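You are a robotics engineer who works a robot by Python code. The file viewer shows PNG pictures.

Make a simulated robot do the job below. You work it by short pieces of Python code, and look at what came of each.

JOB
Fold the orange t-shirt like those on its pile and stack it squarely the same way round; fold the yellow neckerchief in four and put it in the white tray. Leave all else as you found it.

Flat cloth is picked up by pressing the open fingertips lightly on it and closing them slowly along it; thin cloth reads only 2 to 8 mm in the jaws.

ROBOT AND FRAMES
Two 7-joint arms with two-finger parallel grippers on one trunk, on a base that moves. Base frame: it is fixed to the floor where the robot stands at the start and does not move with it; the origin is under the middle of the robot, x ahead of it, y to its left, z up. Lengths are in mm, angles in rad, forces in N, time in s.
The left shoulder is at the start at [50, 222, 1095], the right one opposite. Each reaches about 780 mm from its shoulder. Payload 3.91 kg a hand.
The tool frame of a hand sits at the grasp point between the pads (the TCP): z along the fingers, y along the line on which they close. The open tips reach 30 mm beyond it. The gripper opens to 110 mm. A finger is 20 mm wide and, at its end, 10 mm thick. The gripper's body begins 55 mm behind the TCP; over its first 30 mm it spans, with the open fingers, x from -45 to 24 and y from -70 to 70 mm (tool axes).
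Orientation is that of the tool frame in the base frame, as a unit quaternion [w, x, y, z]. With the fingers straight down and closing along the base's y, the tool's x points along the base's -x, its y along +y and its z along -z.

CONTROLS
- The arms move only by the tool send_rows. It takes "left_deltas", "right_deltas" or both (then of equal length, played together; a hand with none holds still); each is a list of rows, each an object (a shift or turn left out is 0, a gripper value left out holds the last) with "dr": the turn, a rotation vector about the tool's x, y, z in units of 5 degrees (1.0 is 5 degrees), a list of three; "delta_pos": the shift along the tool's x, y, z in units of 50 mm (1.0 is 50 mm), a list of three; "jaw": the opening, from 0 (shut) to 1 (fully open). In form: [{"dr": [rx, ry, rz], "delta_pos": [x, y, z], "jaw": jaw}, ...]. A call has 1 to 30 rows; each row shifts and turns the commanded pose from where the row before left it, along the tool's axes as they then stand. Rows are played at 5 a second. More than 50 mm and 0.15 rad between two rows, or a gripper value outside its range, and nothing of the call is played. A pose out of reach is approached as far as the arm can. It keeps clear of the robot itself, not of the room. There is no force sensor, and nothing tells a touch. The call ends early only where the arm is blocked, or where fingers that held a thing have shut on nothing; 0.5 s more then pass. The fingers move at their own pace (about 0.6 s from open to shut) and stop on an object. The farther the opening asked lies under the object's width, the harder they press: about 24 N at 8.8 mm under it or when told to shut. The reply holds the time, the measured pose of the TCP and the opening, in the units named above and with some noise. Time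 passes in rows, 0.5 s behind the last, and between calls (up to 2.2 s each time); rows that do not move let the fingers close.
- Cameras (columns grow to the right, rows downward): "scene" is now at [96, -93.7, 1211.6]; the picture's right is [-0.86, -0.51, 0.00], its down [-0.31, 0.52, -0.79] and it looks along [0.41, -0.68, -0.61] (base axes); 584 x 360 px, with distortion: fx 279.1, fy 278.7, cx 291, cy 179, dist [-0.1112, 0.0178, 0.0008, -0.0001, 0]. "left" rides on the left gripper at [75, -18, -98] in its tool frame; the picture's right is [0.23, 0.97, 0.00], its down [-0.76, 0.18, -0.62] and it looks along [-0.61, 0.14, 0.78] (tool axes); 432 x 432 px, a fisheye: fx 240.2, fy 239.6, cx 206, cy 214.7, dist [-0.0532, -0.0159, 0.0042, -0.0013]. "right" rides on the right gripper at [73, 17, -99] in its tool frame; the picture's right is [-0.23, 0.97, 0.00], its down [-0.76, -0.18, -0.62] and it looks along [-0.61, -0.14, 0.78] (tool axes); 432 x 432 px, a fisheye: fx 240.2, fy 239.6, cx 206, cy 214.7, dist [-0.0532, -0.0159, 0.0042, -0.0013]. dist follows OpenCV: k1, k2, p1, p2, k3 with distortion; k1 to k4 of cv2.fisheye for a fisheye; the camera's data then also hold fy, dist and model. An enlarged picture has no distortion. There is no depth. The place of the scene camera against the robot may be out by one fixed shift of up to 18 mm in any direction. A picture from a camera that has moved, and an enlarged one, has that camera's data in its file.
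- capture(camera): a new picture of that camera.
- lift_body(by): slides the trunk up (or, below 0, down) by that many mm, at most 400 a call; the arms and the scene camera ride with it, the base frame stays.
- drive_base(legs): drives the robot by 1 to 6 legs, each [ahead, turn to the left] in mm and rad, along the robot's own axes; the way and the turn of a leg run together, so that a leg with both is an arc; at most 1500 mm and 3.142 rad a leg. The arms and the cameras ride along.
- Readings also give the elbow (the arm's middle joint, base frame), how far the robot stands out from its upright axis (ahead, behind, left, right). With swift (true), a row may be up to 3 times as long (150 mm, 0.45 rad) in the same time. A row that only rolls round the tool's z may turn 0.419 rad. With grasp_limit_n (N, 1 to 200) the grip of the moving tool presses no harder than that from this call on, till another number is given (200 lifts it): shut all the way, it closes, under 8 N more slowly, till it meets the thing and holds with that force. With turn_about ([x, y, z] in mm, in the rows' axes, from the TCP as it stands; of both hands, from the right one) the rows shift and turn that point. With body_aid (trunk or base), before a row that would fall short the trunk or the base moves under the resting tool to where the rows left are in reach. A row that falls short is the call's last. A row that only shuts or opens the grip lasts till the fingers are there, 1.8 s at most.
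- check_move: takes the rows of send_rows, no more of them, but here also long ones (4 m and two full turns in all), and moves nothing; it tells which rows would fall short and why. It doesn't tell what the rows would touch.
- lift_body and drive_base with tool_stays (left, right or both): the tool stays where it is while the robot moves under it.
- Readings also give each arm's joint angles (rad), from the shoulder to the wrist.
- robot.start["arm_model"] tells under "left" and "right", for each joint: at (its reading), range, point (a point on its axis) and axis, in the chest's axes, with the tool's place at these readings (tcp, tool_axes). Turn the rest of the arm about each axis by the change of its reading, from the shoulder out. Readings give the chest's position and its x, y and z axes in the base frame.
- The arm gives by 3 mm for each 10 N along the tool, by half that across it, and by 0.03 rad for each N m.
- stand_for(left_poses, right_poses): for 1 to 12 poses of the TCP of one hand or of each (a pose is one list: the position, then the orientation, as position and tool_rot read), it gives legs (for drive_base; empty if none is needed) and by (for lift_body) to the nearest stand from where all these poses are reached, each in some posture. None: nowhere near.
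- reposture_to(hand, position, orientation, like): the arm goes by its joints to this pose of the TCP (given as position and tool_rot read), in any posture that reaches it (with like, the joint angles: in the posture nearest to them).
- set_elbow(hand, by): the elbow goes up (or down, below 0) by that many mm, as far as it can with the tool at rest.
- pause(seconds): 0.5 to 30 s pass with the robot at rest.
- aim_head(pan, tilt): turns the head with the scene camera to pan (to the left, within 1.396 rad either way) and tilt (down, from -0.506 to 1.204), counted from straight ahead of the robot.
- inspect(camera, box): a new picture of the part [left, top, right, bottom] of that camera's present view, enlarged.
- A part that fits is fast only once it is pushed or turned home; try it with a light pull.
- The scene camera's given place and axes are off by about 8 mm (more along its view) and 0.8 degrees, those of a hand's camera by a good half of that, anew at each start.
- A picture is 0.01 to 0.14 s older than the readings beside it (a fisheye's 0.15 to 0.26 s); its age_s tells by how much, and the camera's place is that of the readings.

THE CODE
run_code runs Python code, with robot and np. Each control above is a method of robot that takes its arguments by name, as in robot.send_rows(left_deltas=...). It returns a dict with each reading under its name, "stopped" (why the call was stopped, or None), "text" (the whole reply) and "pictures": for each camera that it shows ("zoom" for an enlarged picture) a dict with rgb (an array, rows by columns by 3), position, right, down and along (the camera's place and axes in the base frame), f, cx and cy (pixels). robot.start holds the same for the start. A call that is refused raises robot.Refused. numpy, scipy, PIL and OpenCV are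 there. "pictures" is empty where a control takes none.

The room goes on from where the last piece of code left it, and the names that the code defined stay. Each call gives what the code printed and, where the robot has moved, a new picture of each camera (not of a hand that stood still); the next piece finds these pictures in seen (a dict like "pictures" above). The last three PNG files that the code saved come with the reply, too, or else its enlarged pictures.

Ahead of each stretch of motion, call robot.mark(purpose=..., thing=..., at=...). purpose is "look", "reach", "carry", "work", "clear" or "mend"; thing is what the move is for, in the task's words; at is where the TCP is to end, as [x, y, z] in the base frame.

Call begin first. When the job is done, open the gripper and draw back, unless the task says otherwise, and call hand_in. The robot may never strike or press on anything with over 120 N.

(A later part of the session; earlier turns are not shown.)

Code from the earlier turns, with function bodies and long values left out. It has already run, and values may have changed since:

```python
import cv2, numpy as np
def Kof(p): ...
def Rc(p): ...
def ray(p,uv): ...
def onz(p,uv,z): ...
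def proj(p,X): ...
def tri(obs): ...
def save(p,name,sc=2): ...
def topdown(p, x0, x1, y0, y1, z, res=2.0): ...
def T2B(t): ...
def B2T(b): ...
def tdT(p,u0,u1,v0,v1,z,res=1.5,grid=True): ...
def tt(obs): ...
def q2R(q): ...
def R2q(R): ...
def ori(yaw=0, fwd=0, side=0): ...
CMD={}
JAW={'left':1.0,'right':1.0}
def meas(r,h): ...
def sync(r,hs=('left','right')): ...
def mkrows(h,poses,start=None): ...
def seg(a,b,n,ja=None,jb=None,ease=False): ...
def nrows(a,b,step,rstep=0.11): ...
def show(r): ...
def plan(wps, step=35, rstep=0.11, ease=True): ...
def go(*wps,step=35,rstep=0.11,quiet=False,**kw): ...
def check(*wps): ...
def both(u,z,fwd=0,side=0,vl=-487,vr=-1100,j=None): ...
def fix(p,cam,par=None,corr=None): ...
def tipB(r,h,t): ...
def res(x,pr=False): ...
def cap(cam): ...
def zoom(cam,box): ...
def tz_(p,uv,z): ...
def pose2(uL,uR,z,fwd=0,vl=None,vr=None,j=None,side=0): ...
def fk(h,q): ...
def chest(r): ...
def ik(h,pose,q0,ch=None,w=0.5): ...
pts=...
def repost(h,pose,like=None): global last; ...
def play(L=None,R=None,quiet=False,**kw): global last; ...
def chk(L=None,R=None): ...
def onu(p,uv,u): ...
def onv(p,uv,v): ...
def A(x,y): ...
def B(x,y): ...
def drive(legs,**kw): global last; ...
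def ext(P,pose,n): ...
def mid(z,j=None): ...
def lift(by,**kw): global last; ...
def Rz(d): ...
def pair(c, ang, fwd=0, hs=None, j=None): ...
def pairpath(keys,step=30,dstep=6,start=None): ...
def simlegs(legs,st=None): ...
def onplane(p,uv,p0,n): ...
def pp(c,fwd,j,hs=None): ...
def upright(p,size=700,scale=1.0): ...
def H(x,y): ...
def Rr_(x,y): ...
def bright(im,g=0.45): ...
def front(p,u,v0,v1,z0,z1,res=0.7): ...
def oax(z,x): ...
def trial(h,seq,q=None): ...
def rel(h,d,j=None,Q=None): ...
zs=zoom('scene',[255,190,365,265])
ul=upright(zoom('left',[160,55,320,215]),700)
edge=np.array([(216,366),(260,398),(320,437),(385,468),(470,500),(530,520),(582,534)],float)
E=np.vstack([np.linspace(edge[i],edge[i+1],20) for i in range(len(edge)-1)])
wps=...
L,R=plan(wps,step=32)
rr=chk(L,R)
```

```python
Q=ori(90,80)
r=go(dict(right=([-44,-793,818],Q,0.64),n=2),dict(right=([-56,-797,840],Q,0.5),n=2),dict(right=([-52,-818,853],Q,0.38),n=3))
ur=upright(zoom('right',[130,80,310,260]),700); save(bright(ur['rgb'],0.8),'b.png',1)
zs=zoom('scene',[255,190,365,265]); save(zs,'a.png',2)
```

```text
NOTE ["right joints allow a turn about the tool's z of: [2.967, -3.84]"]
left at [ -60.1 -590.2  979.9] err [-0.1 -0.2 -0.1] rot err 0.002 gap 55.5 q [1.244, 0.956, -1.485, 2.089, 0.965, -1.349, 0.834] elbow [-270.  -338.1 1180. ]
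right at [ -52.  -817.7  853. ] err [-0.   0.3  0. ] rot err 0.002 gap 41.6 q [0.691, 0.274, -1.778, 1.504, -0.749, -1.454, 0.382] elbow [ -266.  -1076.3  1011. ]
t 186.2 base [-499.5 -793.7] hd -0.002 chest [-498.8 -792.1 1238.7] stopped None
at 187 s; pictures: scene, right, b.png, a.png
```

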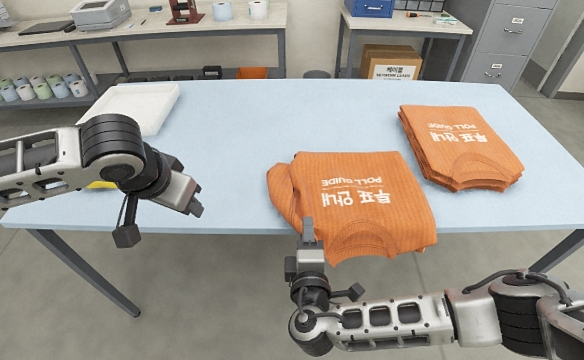

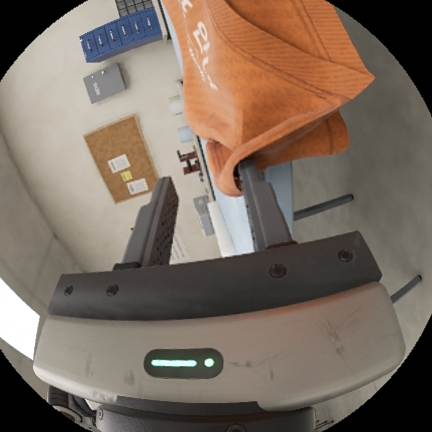

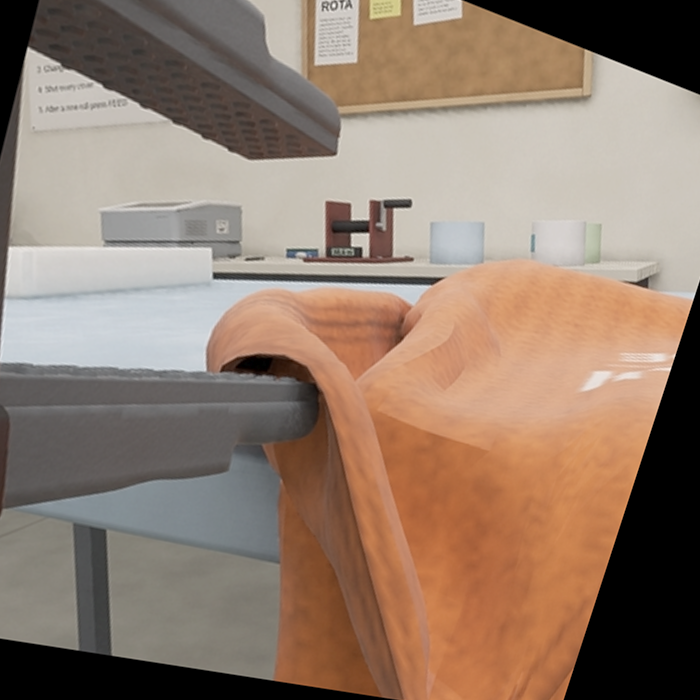

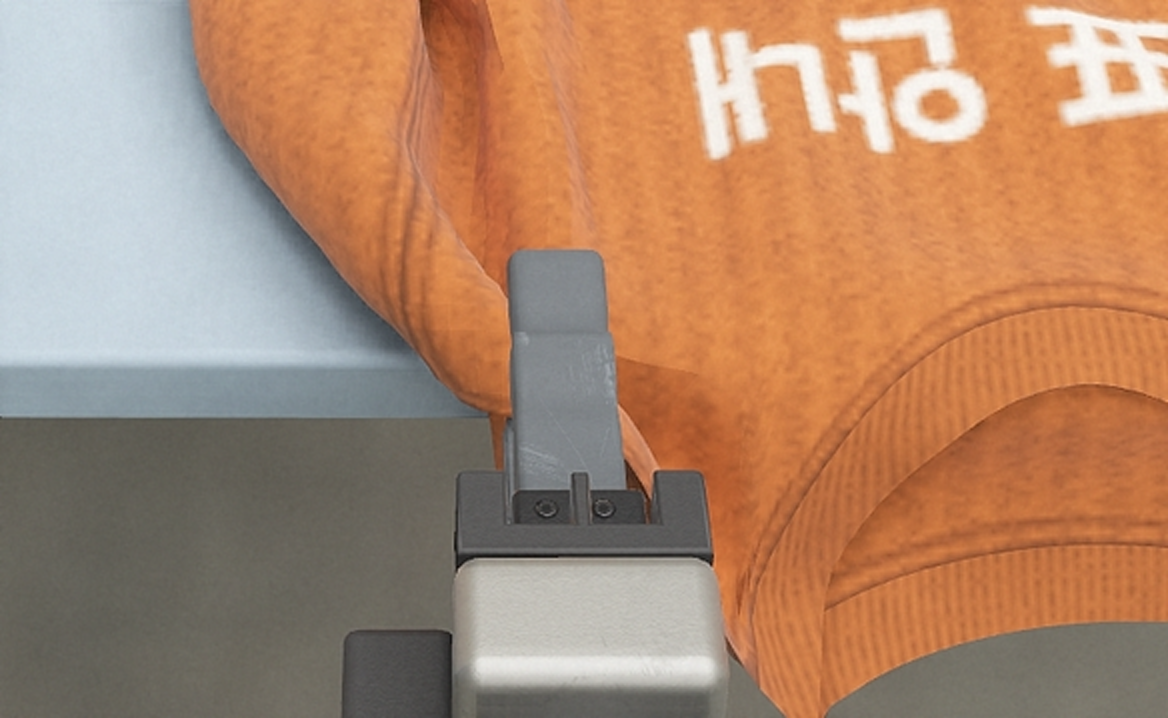

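```python
r=go(dict(right=([-18,-822,855],Q,0.38),n=3))
ur=upright(zoom('right',[130,80,310,260]),700); save(bright(ur['rgb'],0.8),'b.png',1)
zs=zoom('scene',[255,190,365,265]); save(zs,'a.png',2)
```

```text
NOTE ["right joints allow a turn about the tool's z of: [2.967, -3.84]"]
left at [ -60.1 -590.2  979.8] err [-0.1 -0.2 -0.2] rot err 0.002 gap 55.5 q [1.244, 0.956, -1.485, 2.089, 0.963, -1.349, 0.834] elbow [-270.  -338.1 1180. ]
right at [ -17.4 -821.2  855.4] err [0.6 0.8 0.4] rot err 0.002 gap 41.6 q [0.728, 0.265, -1.74, 1.428, -0.719, -1.365, 0.394] elbow [ -256.6 -1072.8  1018. ]
t 187.7 base [-499.5 -793.7] hd -0.002 chest [-498.8 -792.1 1238.7] stopped None
at 188 s; pictures: scene, right, b.png, a.png
```

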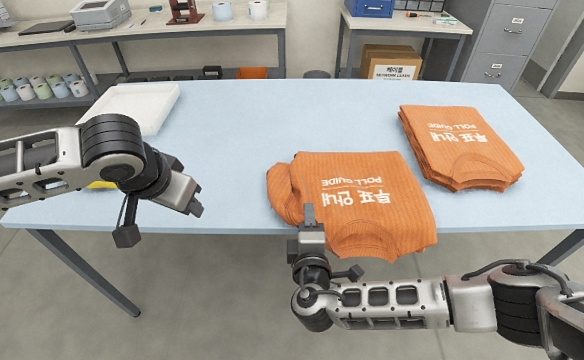

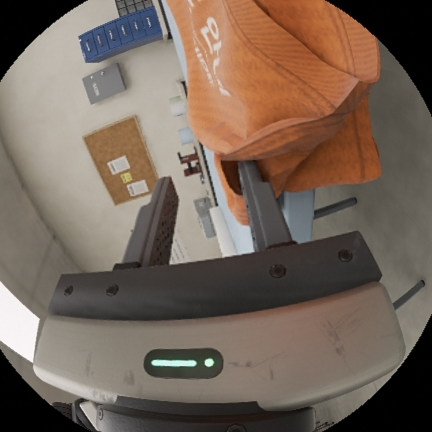

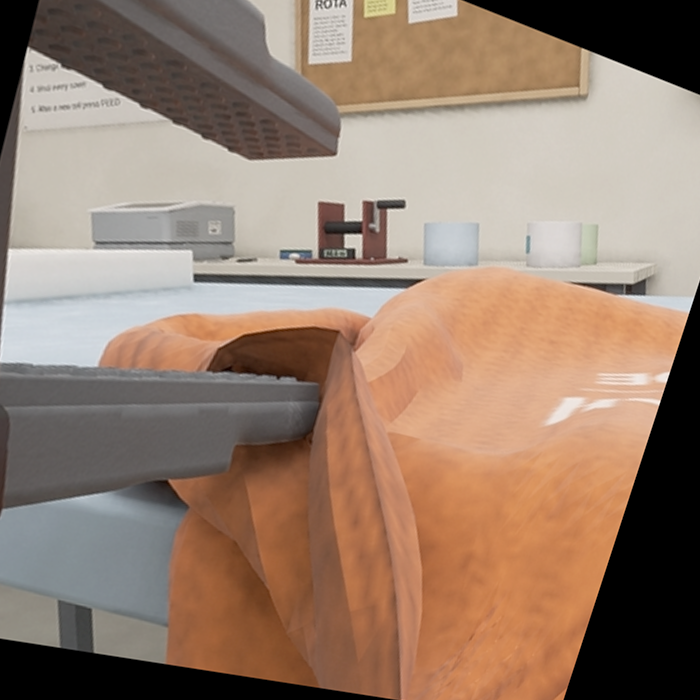

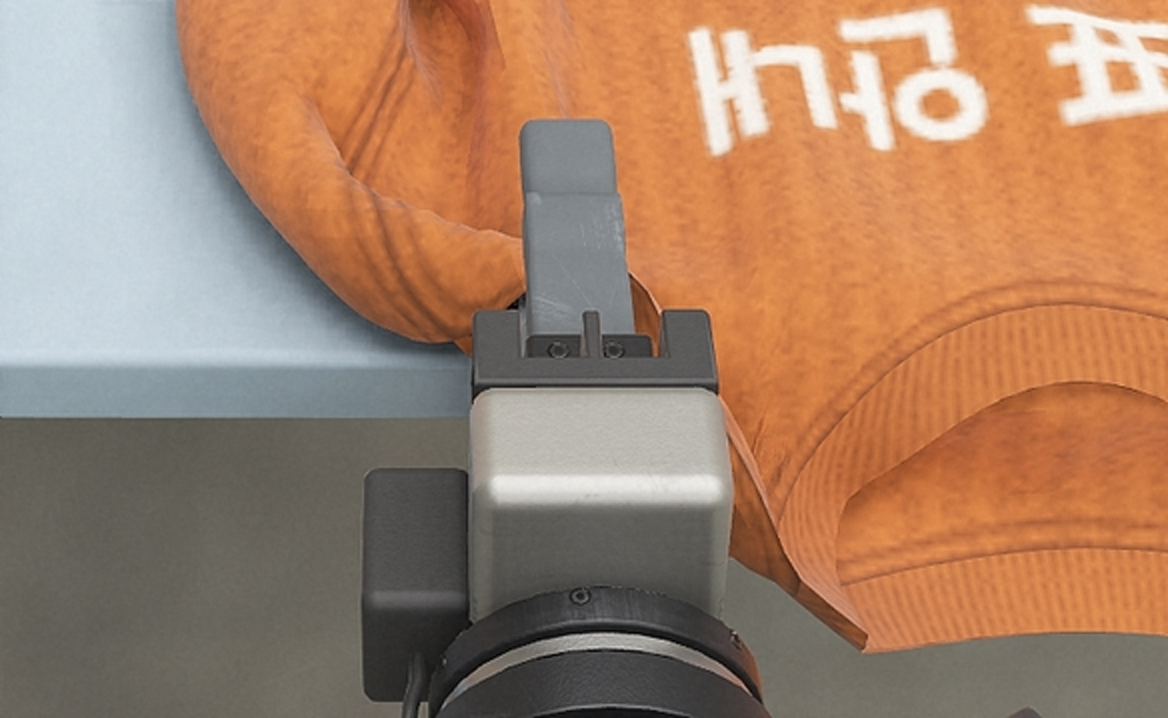

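```python
print('apex',tt([(zs,H(634,273)),(ur,(350,335))]))
print('edge l',tt([(zs,H(520,300)),(ur,(225,345))]))
print('edge r',tt([(zs,H(730,415)),(ur,(420,540))]),tt([(zs,H(795,590)),(ur,(415,690))]))
ul=upright(zoom('left',[0,70,140,230]),700); save(bright(ul['rgb'],0.8),'b.png',1)
zs2_=zoom('scene',[285,205,335,240]); save(zs2_,'a.png',1.5)
```

```text
apex (array([   3.5, -839.6,  839.1]), [0.5, 0.5])
edge l (array([   0.3, -814.2,  835.4]), [2.4, 2.4])
edge r (array([ -20. , -861.6,  814.8]), [0.0, 0.0]) (array([ -65.6, -874.2,  819.4]), [3.5, 3.5])
at 188 s; pictures: b.png, a.png
```

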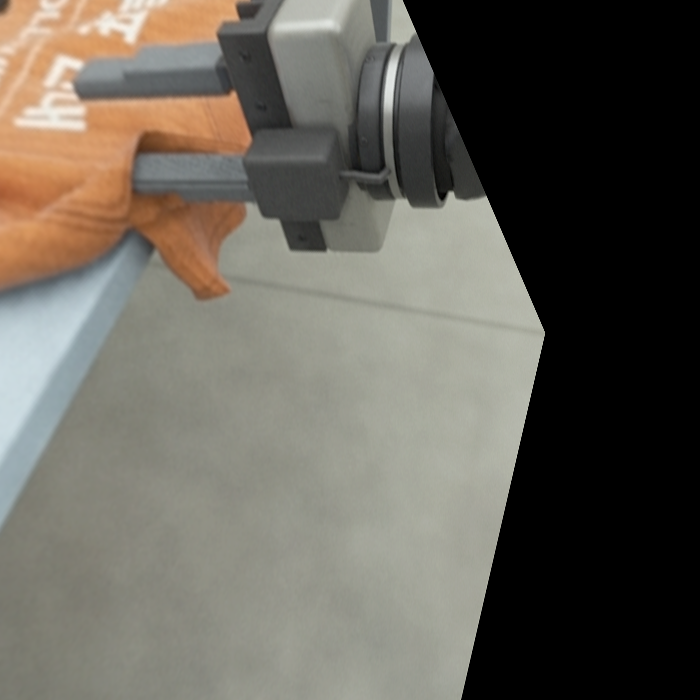

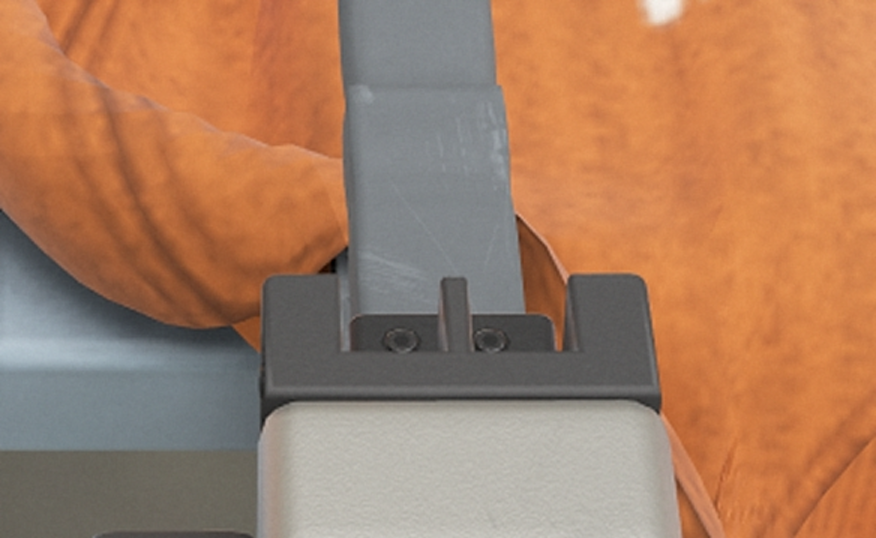

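```python
def tcp_for_near_tip(tip,fwd,g):
    a=np.radians(fwd); zt=np.array([np.sin(a),0,-np.cos(a)]); up=np.array([np.cos(a),0,np.sin(a)])
    return np.array(tip,float)-30*zt+g/2*up
wps=[]
for t in np.linspace(0,1,9)[1:]:
    f=80-52*t; tip=np.array([8.5,-822,829.5])*(1-t)+np.array([4,-836,819])*t
    wps.append(dict(right=(tcp_for_near_tip(tip,f,42),ori(90,f),0.38),n=1))
L,R=plan(wps); rr=chk(L,R)
if 'every row is in reach' in rr['text']:
    r=play(L,R)
    ur=upright(zoom('right',[130,80,310,260]),640); ul=upright(zoom('left',[20,90,130,200]),640)
    save(bright(np.hstack([ul['rgb'],ur['rgb']]),0.8),'b.png',1)
```

```text
every row is in reach
NOTE ["right joints allow a turn about the tool's z of: [3.491, -3.316]"]
left at [ -60.1 -590.2  979.8] err [-0.1 -0.2 -0.2] rot err 0.002 gap 55.5 q [1.243, 0.956, -1.487, 2.087, 0.962, -1.349, 0.834] elbow [-270.  -338.1 1180. ]
right at [   9.2 -835.1  854.8] err [ 0.7  0.9 -0.5] rot err 0.005 gap 41.6 q [0.949, 0.311, -1.445, 1.456, 0.52, -1.255, -0.314] elbow [ -212.1 -1085.9  1073. ]
t 190.5 base [-499.5 -793.7] hd -0.002 chest [-498.8 -792.  1239.5] stopped None
at 191 s; pictures: scene, right, b.png
```

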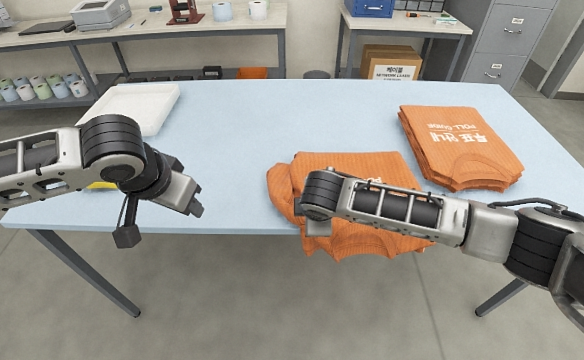

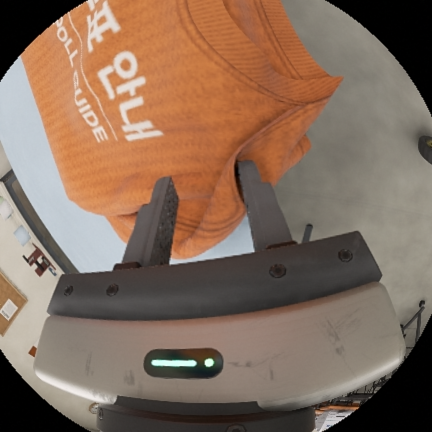

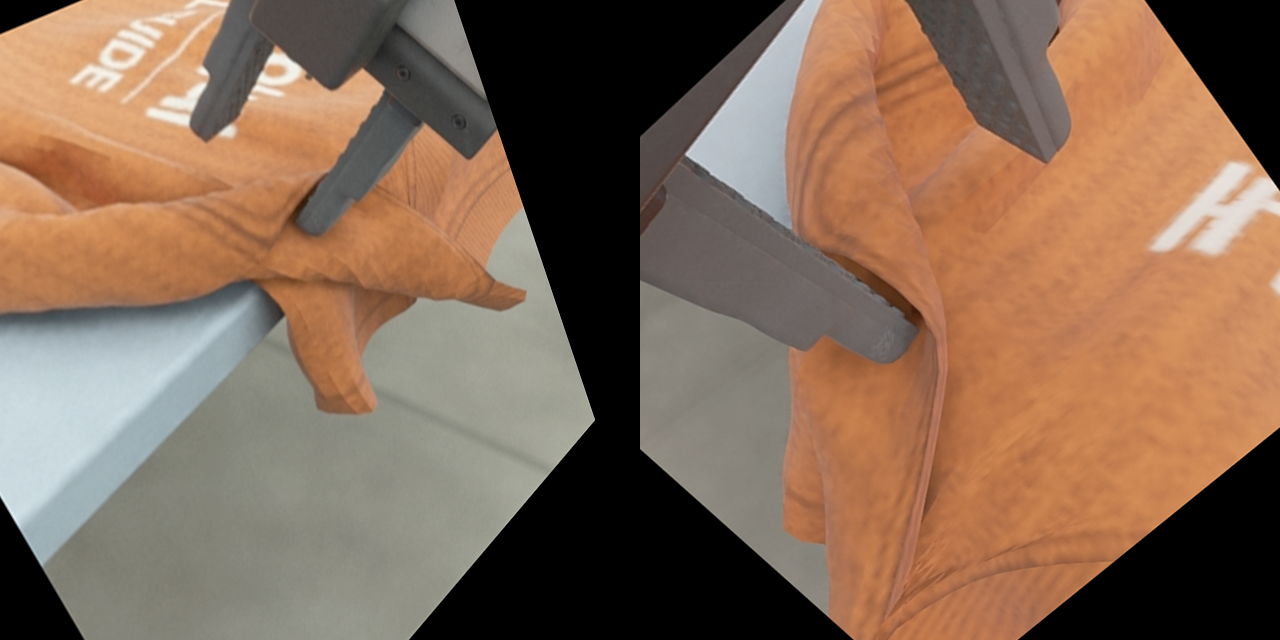

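```python
wps=[]
for t in np.linspace(0,1,7)[1:]:
    f=28-16*min(1,t*1.5); g=42*(1-t)+3*t; tip=np.array([4,-836,819])*(1-t)+np.array([8,-838,816])*t
    wps.append(dict(right=(tcp_for_near_tip(tip,f,g),ori(90,f),0.38*(1-t)),n=1))
wps.append(dict(right=wps[-1]['right'],n=1))
r=go(*wps)
ur=upright(zoom('right',[130,80,290,240]),640); ul=upright(zoom('left',[20,90,130,200]),640)
save(bright(np.hstack([ul['rgb'],ur['rgb']]),0.8),'b.png',1)
```

```text
NOTE ["right joints allow a turn about the tool's z of: [4.189, -2.618]"]
left at [ -60.1 -590.2  979.9] err [-0.1 -0.2 -0.1] rot err 0.002 gap 55.5 q [1.243, 0.956, -1.485, 2.087, 0.963, -1.349, 0.834] elbow [-270.  -338.1 1180. ]
right at [   3.4 -837.3  845.5] err [ 0.1  0.7 -0.2] rot err 0.005 gap 2.5 q [0.995, 0.248, -1.398, 1.272, 0.845, -1.321, -0.52] elbow [ -200.5 -1068.7  1082. ]
t 192.7 base [-499.5 -793.7] hd -0.002 chest [-498.9 -792.2 1239.1] stopped None
at 193 s; pictures: scene, right, b.png
```

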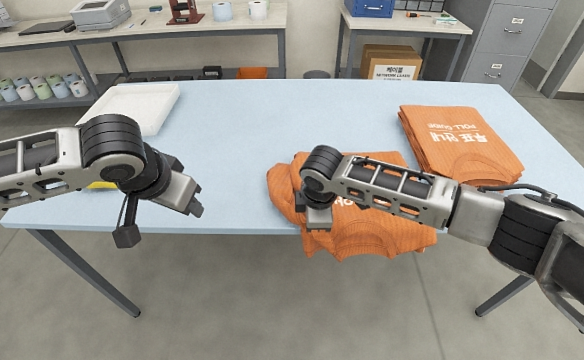

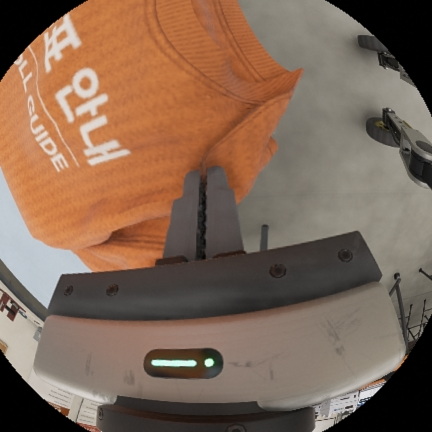

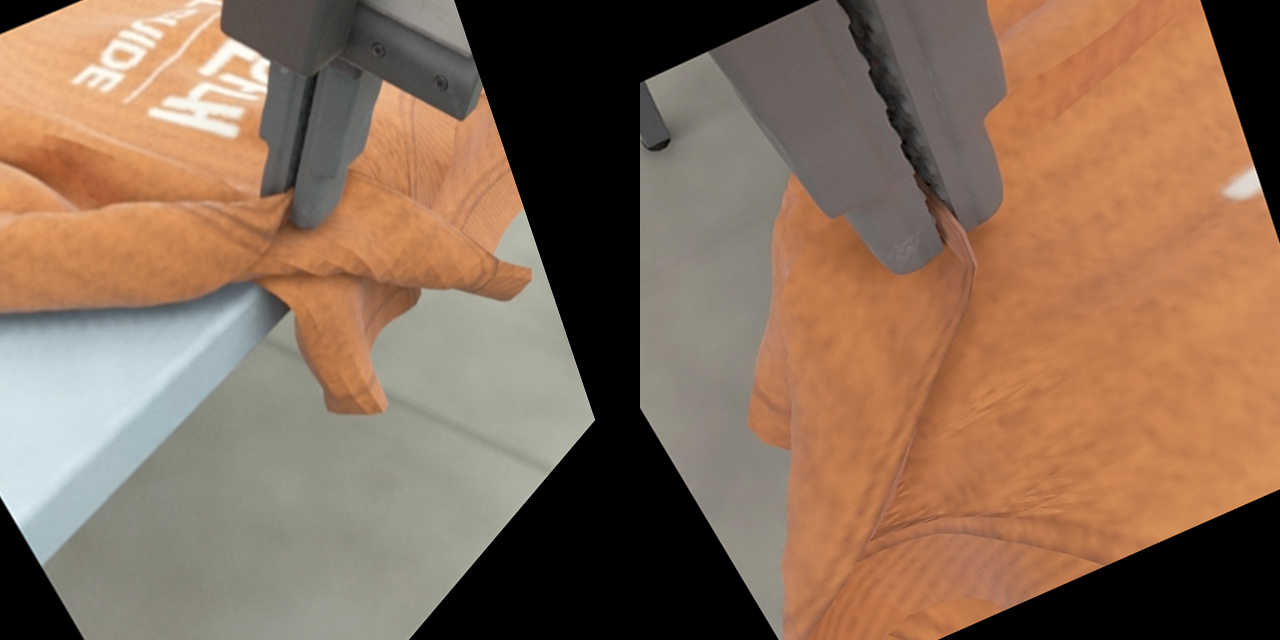

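```python
zs=zoom('scene',[285,225,345,265]); save(bright(zs['rgb'],0.8),'a.png',1.5)
ul=upright(zoom('left',[35,85,115,165]),640); save(bright(ul['rgb'],0.8),'b.png',1)
print(B2T(ul['position']))
```

```text
[-162.2 -580.9 1047.7]
at 193 s; pictures: a.png, b.png
```

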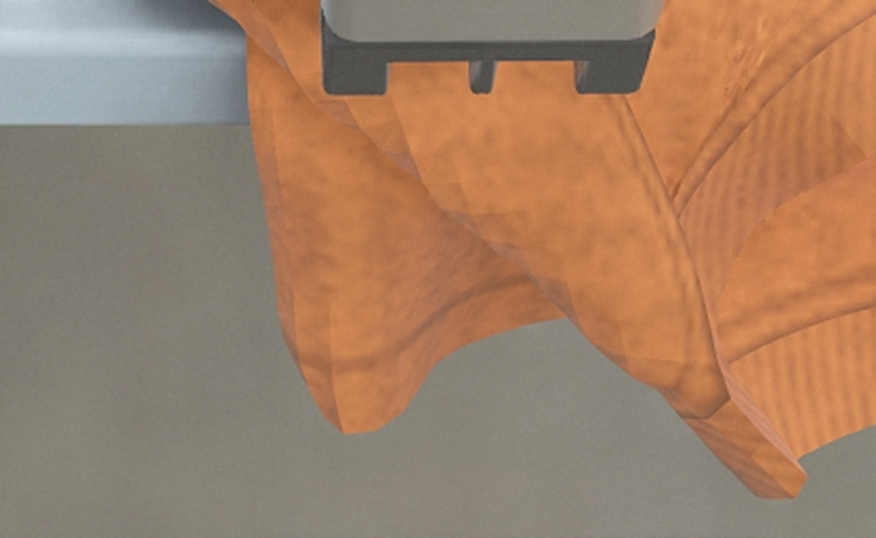

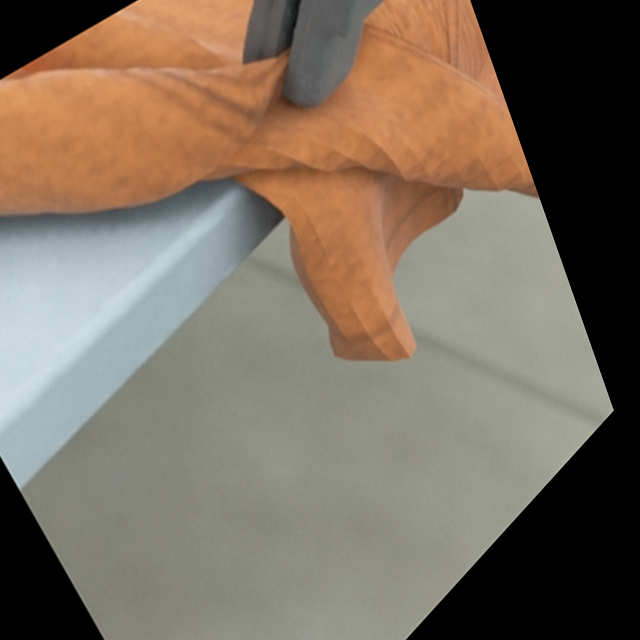

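```python
def A15(x,y): return (x/1.5,y/1.5)
print('front bottom',tt([(zs,A15(345,432)),(ul,(408,358))]))
print('back bottom',tt([(zs,A15(283,330)),(ul,(335,356))]))
print('top',tt([(zs,A15(255,100)),(ul,(292,215))]))
print('hem inner',tt([(zs,A15(560,320)),(ul,(455,208))]))
np.set_printoptions(precision=2)
B1=(-499,-792,1120)
Qh=ori(-90,45,-90); print(Qh)
trial('left',[('now',B1,[-60,-590,860],ori(-20,22)),('pre',B1,[-85,-750,752],Qh),('grasp',B1,[-22,-815,750],Qh),('out',B1,[-40,-700,900],ori(-90,45,-60)),('hang',B1,[-30,-470,1340],ori(-90,50)),
 ('mid',(-200,-792,1120),[300,-470,1000],ori(-90,30)),('end',(-160,-792,1120),[480,-470,840],ori(-90,15))])
trial('right',[('now',B1,[3,-837,846],ori(90,12)),('lift',B1,[40,-950,1000],ori(90,20,25)),('hang',B1,[-30,-1110,1340],ori(90,0,75)@np.eye(3)),('hang2',B1,[-30,-1110,1340],oax([.35,.94,0],[0,0,-1])),
 ('mid',(-200,-792,1120),[300,-1110,1000],oax([.3,.9,-.3],[-.7,0,-.7])),('end',(-160,-792,1120),[480,-1110,840],oax([.32,.69,-.64],[-1,0,0]))])
np.set_printoptions(precision=1)
```

```text
front bottom (array([ -36.1, -824.4,  739.8]), [0.1, 0.1])
back bottom (array([ -16.9, -813.8,  740.2]), [0.9, 0.9])
top (array([  -5.7, -808. ,  796. ]), [2.0, 2.0])
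hem inner (array([ -29.2, -861.5,  766.7]), [0.3, 0.3])
[[-0.    0.71  0.71]
 [ 0.    0.71 -0.71]
 [-1.   -0.   -0.  ]]
  left now [ 1.24  0.96 -1.49  2.09  0.96 -1.35  0.84] err 0 [-270. -338. 1061.]
  left pre [ 0.52  0.68 -1.52  1.6  -1.82 -0.63  2.57] err 0 [-327. -398.  909.]
  left grasp [ 0.62  0.42 -1.5   1.34 -1.79 -0.55  2.61] err 0 [-285. -466.  894.]
  left out [ 1.41  0.96 -1.97  2.15 -0.33 -0.53  1.33] err 0 [-268. -336. 1082.]
  left hang [ 2.93  0.87 -2.26  1.54  1.9  -1.29 -1.06] err 0 [-394. -351. 1316.]
  left mid [ 2.46  1.01 -2.56  1.91  1.54 -0.88 -0.76] err 0 [ -32. -323. 1240.]
  left end [ 1.63  0.49 -2.23  0.76  2.04 -0.93 -1.39] err 0 [ 161. -445. 1123.]
  right now [ 1.16  0.31 -1.3   1.49  0.98 -1.58 -0.47] err 0 [ -181. -1086.  1010.]
  right lift [ 1.2   0.72 -0.9   1.65  1.35 -1.45 -0.7 ] err 0 [ -226. -1198.  1047.]
  right hang [ 1.91  0.74 -0.82  0.6   2.39 -2.   -0.89] err 0 [ -238. -1205.  1209.]
  right hang2 [ 1.57  1.08 -0.69  1.25  2.51 -1.32 -0.72] err 0 [ -299. -1271.  1135.]
  right mid [ 0.98  1.22 -0.97  1.37  2.62 -1.18 -0.71] err 0 [  -46. -1288.  1063.]
  right end [ 1.26  0.45 -1.24  0.14  2.24 -1.31 -0.42] err 7 [  154. -1128.  1041.]
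at 193 s; pictures: none, as the robot has not moved
```

```python
r=lift(-120,tool_stays='right')
Qh=ori(-90,40,-90); zt=Qh[:,2]; G=np.array([-29,-820,752.])
wps=[dict(left=(G-zt*75+[0,0,6],Qh,0.46)),dict(left=(G,Qh,0.46),step=20)]
L,R=plan(wps,step=32); rr=chk(L,R)
if 'every row is in reach' in rr['text']:
    robot.mark(purpose='mend',thing='orange t-shirt',at=[float(a) for a in T2B(G)])
    r=play(L,R)
    zl=zoom('left',[120,70,310,260]); save(bright(zl['rgb'],0.7),'b.png',1.5)
    zs=zoom('scene',[265,235,365,305]); save(bright(zs['rgb'],0.8),'a.png',1.5)
```

```text
left at [ -59.8 -589.9  860.3] err [0. 0. 0.] rot err 0.000 gap 55.5 q [1.257, 0.958, -1.503, 2.086, 0.967, -1.34, 0.838] elbow [-270.  -338.1 1063. ]
right at [   3.4 -837.4  845.7] err [0. 0. 0.] rot err 0.000 gap 2.5 q [1.166, 0.307, -1.304, 1.491, 0.983, -1.576, -0.469] elbow [ -181.1 -1086.   1011. ]
t 195.7 base [-499.5 -793.7] hd -0.002 chest [-498.8 -792.1 1120.2] stopped None
every row is in reach
NOTE ["left joints allow a turn about the tool's z of: [1.222, -3.316]"]
left at [ -28.6 -820.5  752.6] err [ 0.4 -0.5  0.6] rot err 0.002 gap 52.6 q [0.106, 0.103, -0.515, 1.339, -0.998, 0.433, 1.107] elbow [-400.  -548.6  826. ]
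right at [   3.4 -837.1  845.5] err [-0.   0.3 -0.2] rot err 0.000 gap 2.5 q [1.168, 0.305, -1.302, 1.491, 0.984, -1.578, -0.469] elbow [ -180.2 -1085.6  1010. ]
t 199.6 base [-499.5 -793.7] hd -0.002 chest [-498.9 -792.1 1119.1] stopped None
at 200 s; pictures: scene, left, b.png, a.png
```

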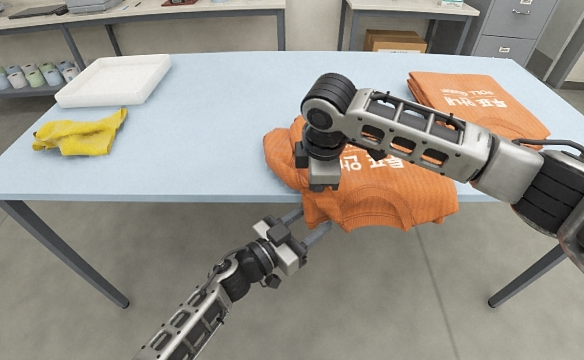

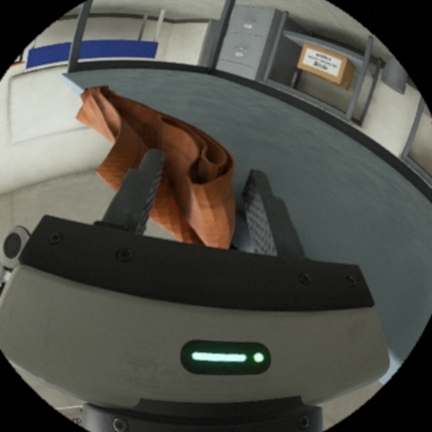

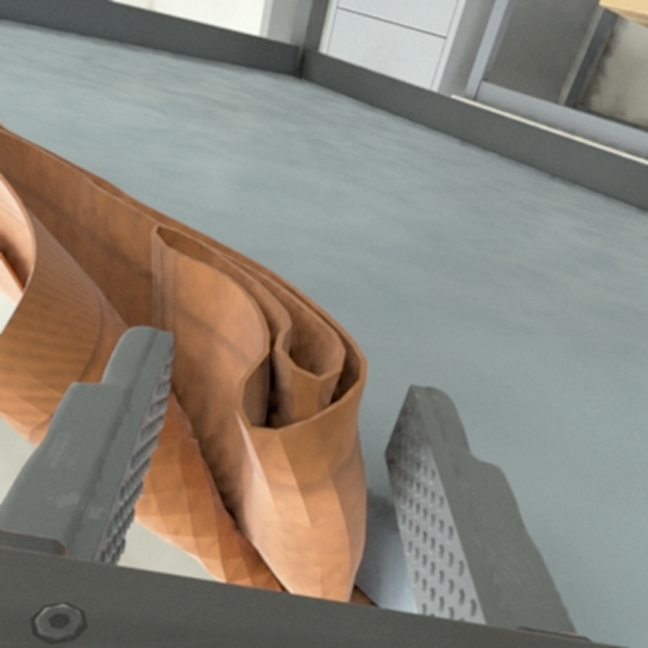

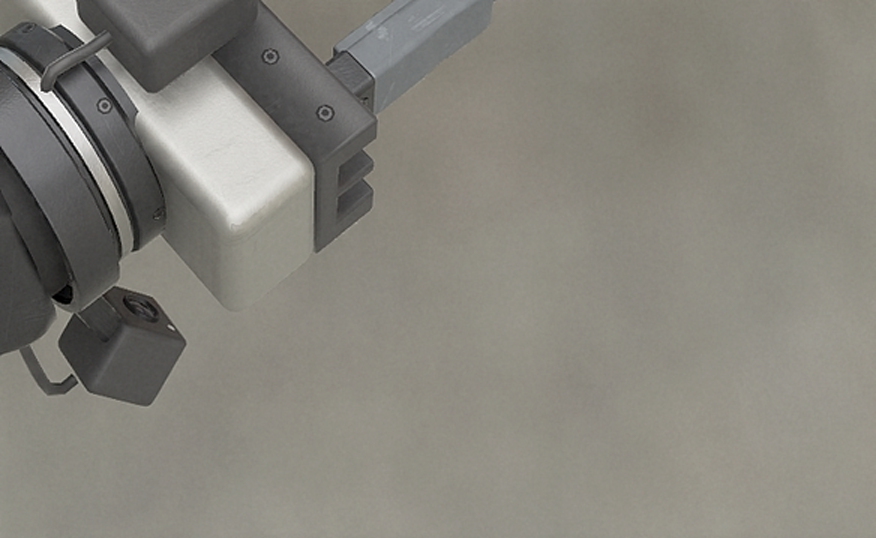

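```python
print('flap outline',tz_(zl,[A15(155,228),A15(250,280),A15(268,345),A15(240,410),A15(280,432),A15(365,385)],742).round(0).tolist())
G2=G+zt*4+np.array([4,2,0])
r=go(dict(left=(G2,Qh,0.1),n=3),dict(left=(G2,Qh,0.0),n=1))
QRh=oax([.35,.94,-0.1],[0,0,-1])
wps=[dict(left=(G2+[-25,10,15],Qh),right=([20,-880,920],ori(90,15,10))),
     dict(left=([-60,-760,850],ori(-90,40,-75)),right=([40,-1000,1060],oax([.3,.45,-.8],[0,-1,-.5]))),
     dict(left=([-40,-600,1030],ori(-90,40,-30)),right=([20,-1080,1180],oax([.35,.8,-.45],[0,-.5,-1]))),
     dict(left=([-30,-480,1300],ori(-90,50)),right=([-30,-1100,1330],QRh))]
L,R=plan(wps,step=32); rr=chk(L,R); print(len(L))
```

```text
flap outline [[2.0, -924.0, 742.0], [8.0, -885.0, 742.0], [-12.0, -851.0, 742.0], [-36.0, -830.0, 742.0], [-33.0, -821.0, 742.0], [-2.0, -830.0, 742.0]]
NOTE ["left joints allow a turn about the tool's z of: [1.222, -3.316]"]
left at [ -22.6 -821.4  752.3] err [-0.2 -0.4  0.3] rot err 0.002 gap 4.2 q [0.124, 0.096, -0.513, 1.314, -0.995, 0.44, 1.105] elbow [-394.8 -551.   826. ]
right at [   3.4 -837.2  845.4] err [ 0.1  0.1 -0.3] rot err 0.003 gap 2.5 q [1.168, 0.307, -1.302, 1.491, 0.984, -1.578, -0.469] elbow [ -181.1 -1086.   1010. ]
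t 201.3 base [-499.5 -793.7] hd -0.002 chest [-498.9 -792.2 1119.1] stopped None
every row is in reach
27
at 201 s; pictures: scene, left
```

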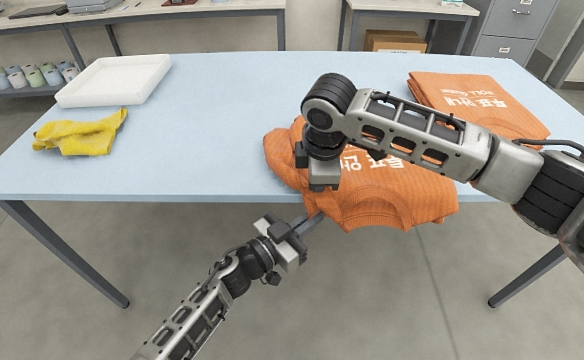

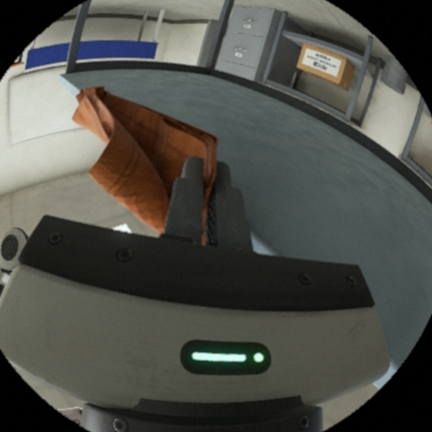

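```python
import inspect as _insp
print(len(L),len(R))
p=cap('scene'); save(p,'s.png',2)
print(CMD, JAW)
```

```text
27 27
{'left': (array([ -22.4, -821.1,  752. ]), array([[-0. ,  0.8,  0.6],
       [ 0. ,  0.6, -0.8],
       [-1. , -0. , -0. ]])), 'right': (array([   3.4, -837.4,  845.7]), array([[-0. , -1. ,  0.2],
       [-1. ,  0. , -0. ],
       [ 0. , -0.2, -1. ]]))} {'left': 0.0, 'right': np.float64(0.0)}
at 201 s; pictures: s.png
```

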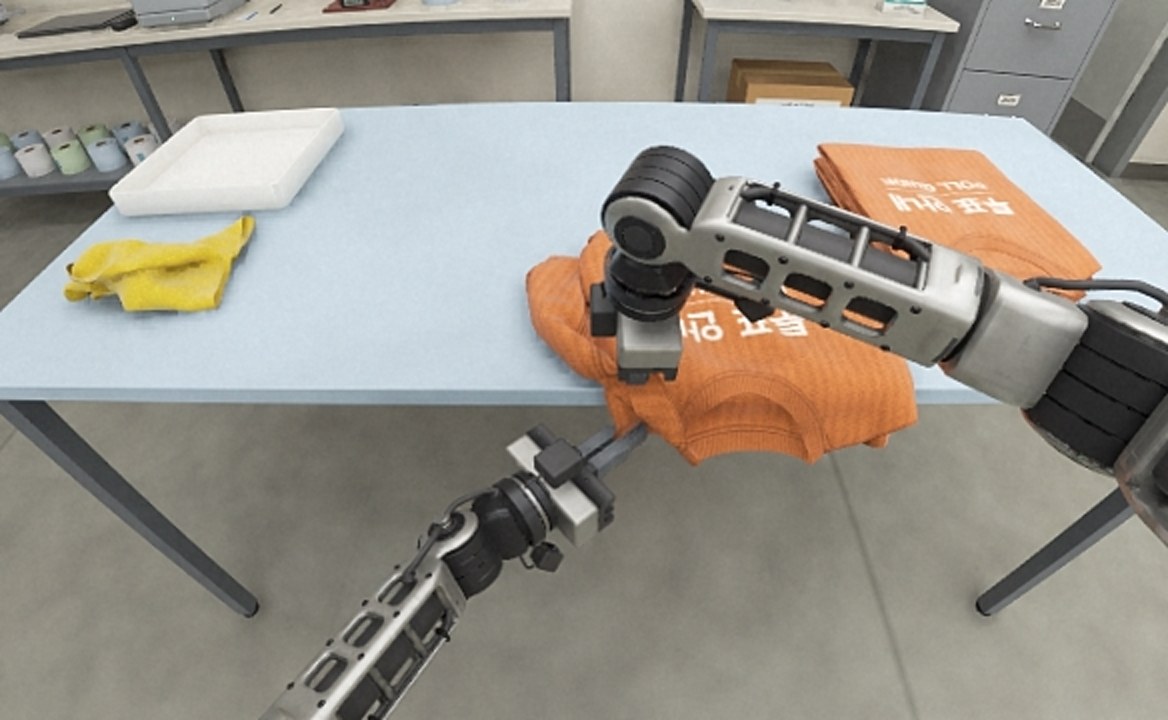

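```python
print(chk(L,R))
robot.mark(purpose='mend',thing='orange t-shirt',at=[float(x) for x in T2B(np.array([-30,-1100,1330.]))])
r=play(L,R)
p=cap('scene'); save(p,'s.png',2)
```

```text
every row is in reach
{'stopped': None, 'text': 'every row is in reach', 'every row is in reach': '', 'pictures': {}}
NOTE ["left joints allow a turn about the tool's z of: [2.094, -3.84]", "right joints allow a turn about the tool's z of: [3.84, -2.443]"]
left at [ -31.2 -479.3 1299.1] err [-1.2  0.7 -0.9] rot err 0.008 gap 4.3 q [2.662, 1.03, -1.906, 1.7, 1.663, -1.414, -0.92] elbow [-364.8 -324.8 1266. ]
right at [  -28.4 -1101.1  1329.3] err [ 1.6 -1.1 -0.7] rot err 0.005 gap 2.5 q [1.445, 0.922, -0.347, 1.257, 2.187, -1.504, -0.565] elbow [ -262.4 -1247.1  1115. ]
t 207.2 base [-499.5 -793.7] hd -0.002 chest [-498.6 -792.2 1119. ] stopped None
at 208 s; pictures: scene, right, left, s.png
```

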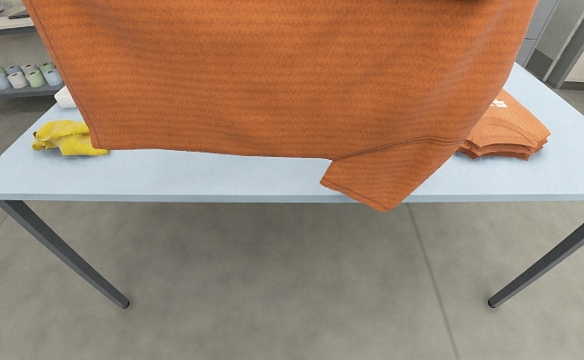

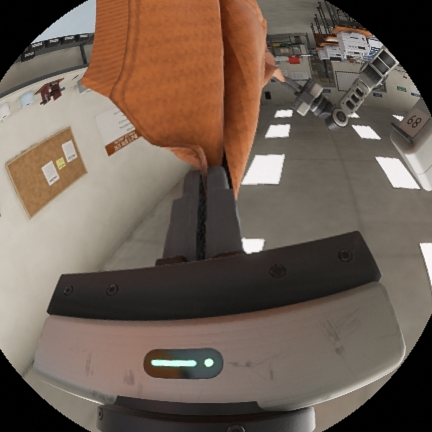

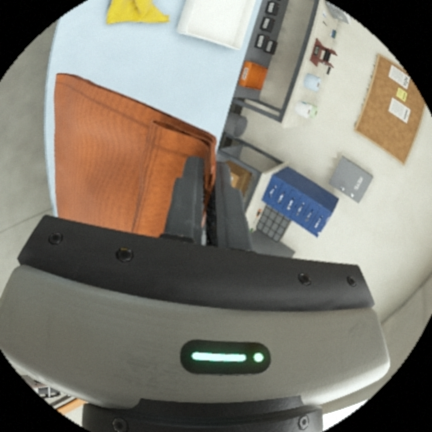

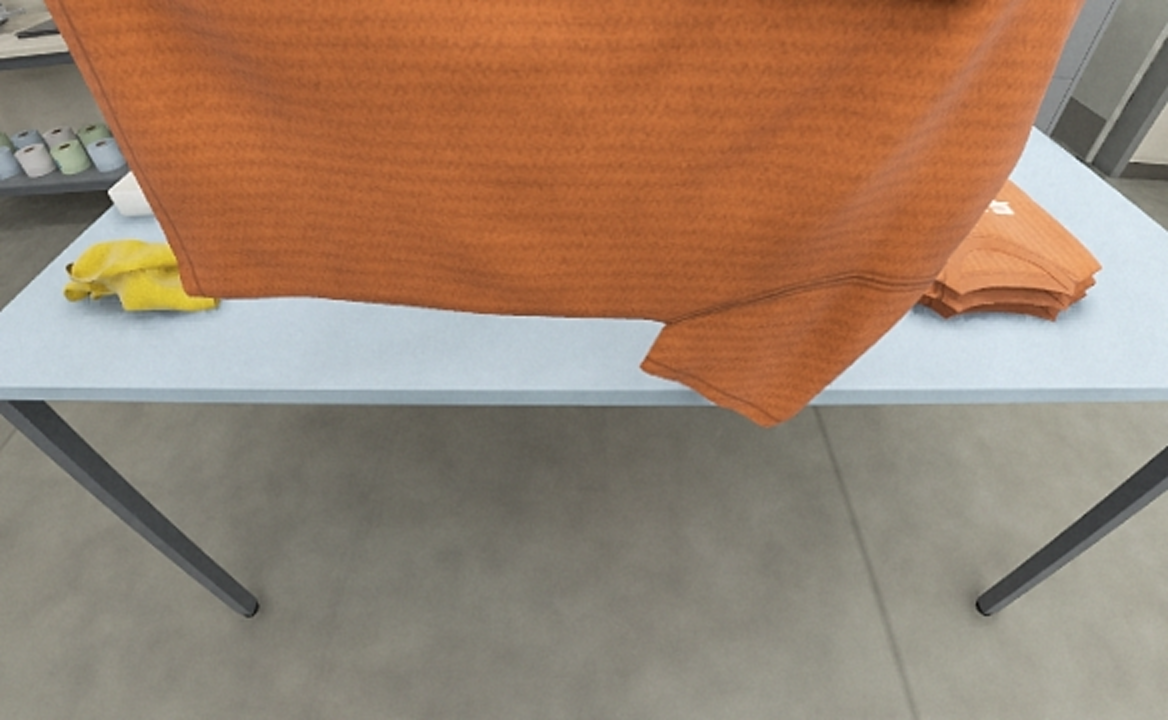

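```python
robot.mark(purpose='look',thing='orange t-shirt',at=[float(x) for x in T2B(np.array([-30,-1100,1330.]))])
r=robot.aim_head(pan=0,tilt=0.35)
p=cap('scene'); save(p,'s.png',2)
pr=cap('right'); save(pr,'r.png',2)
pl=cap('left'); save(pl,'l.png',2)
```

```text
at 209 s; pictures: scene, s.png, r.png, l.png
```

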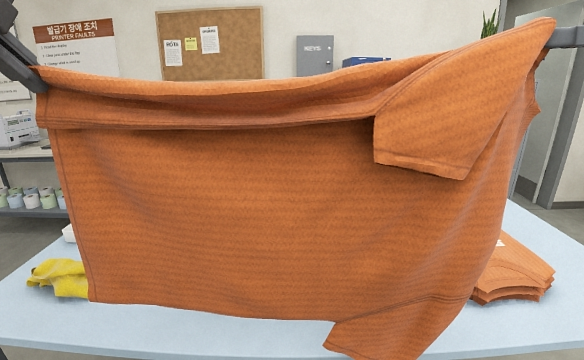

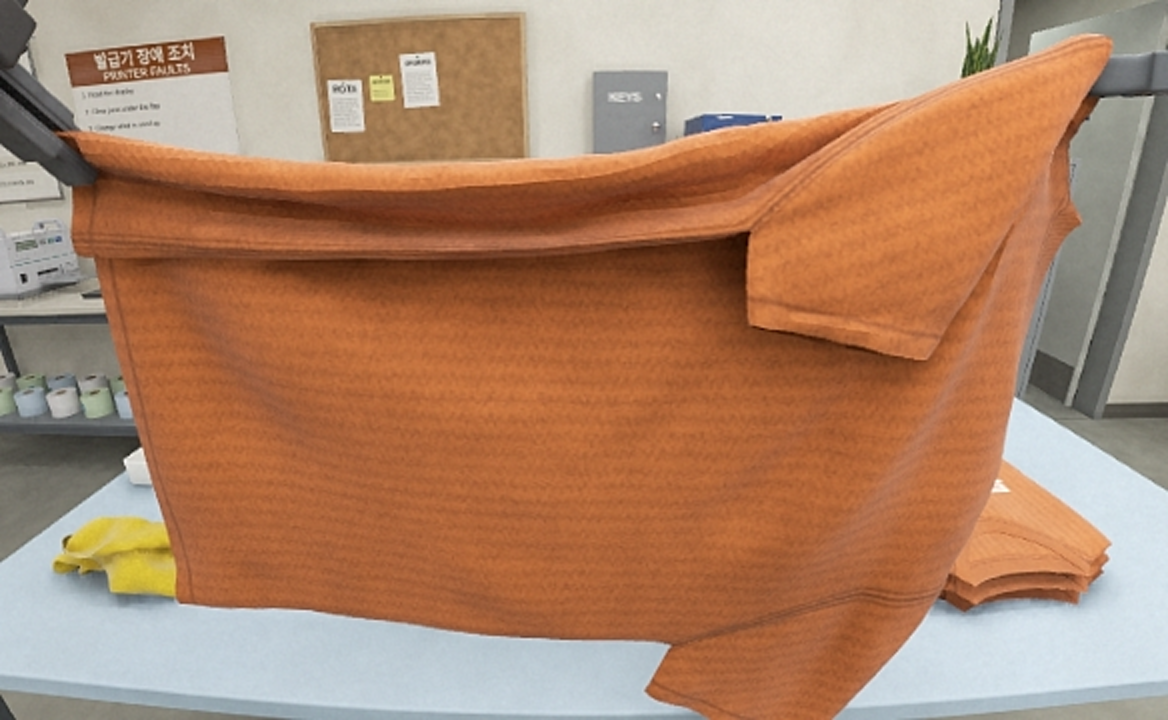

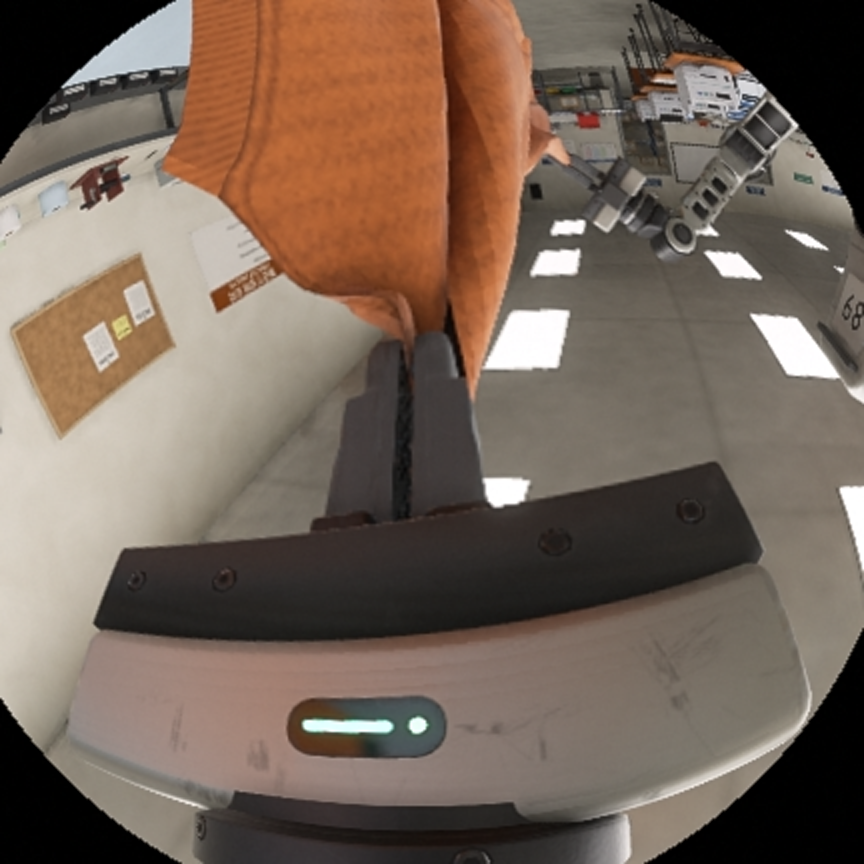

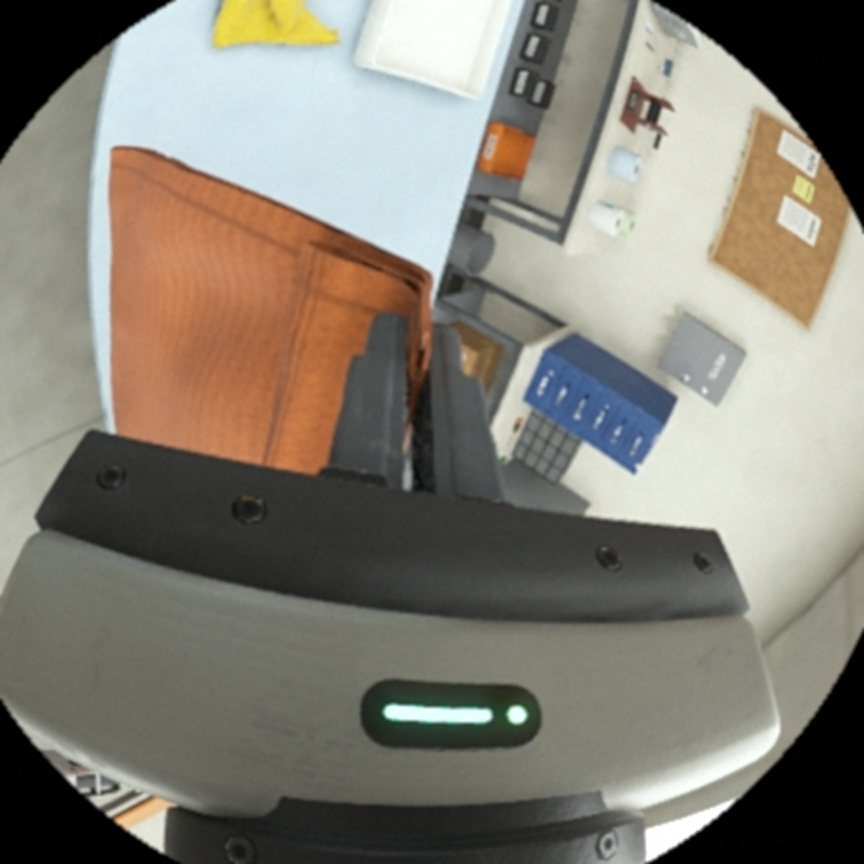

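```python
PH1=p
im=front(p,-15,-400,-1200,720,1420,res=0.8)
save(im,'f.png',1)
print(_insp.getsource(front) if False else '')
pts={'hemfold':(60,133),'hemflap':(73,255),'hemlow':(178,602),'armpit_low':(668,643),'SNlow':(938,597),'armpit_up':(748,232),'slv_up_a':(748,322),'slv_up_tip':(928,358),'top':(1105,38),'collar':(1080,222),'midfold':(420,163),'midflap':(420,258)}
for k,(x,y) in pts.items():
    print(k, np.round(onu(p,(x/2,y/2),-15)))
```

```text
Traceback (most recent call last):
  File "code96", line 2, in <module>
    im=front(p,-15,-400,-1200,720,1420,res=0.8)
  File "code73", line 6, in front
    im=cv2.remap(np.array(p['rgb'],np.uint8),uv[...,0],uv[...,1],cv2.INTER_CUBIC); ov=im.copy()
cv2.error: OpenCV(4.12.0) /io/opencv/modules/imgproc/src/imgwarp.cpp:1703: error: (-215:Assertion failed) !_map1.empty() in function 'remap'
at 209 s; pictures: none, as the robot has not moved
```

```python
try:
    im=front(p,-15,-1200,-400,720,1420,res=0.8)
    save(im,'f.png',1)
except Exception as e: print(e)
pts={'hemfold':(60,133),'hemflap':(73,255),'hemlow':(178,602),'armpit_low':(668,643),'SNlow':(938,597),'armpit_up':(748,232),'slv_up_a':(748,322),'slv_up_tip':(928,358),'top':(1105,38),'collar':(1080,222),'midfold':(420,163),'midflap':(420,258)}
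for k,(x,y) in pts.items():
    print(k, np.round(onu(p,(x/2,y/2),-15)))
```

```text
hemfold [[ -15. -469. 1298.]]
hemflap [[ -15. -457. 1222.]]
hemlow [[ -15. -452.  937.]]
armpit_low [[ -15. -854.  907.]]
SNlow [[  -15. -1070.   944.]]
armpit_up [[ -15. -885. 1227.]]
slv_up_a [[ -15. -890. 1172.]]
slv_up_tip [[  -15. -1013.  1147.]]
top [[  -15. -1092.  1345.]]
collar [[  -15. -1101.  1238.]]
midfold [[ -15. -696. 1267.]]
midflap [[ -15. -691. 1213.]]
at 209 s; pictures: f.png
```

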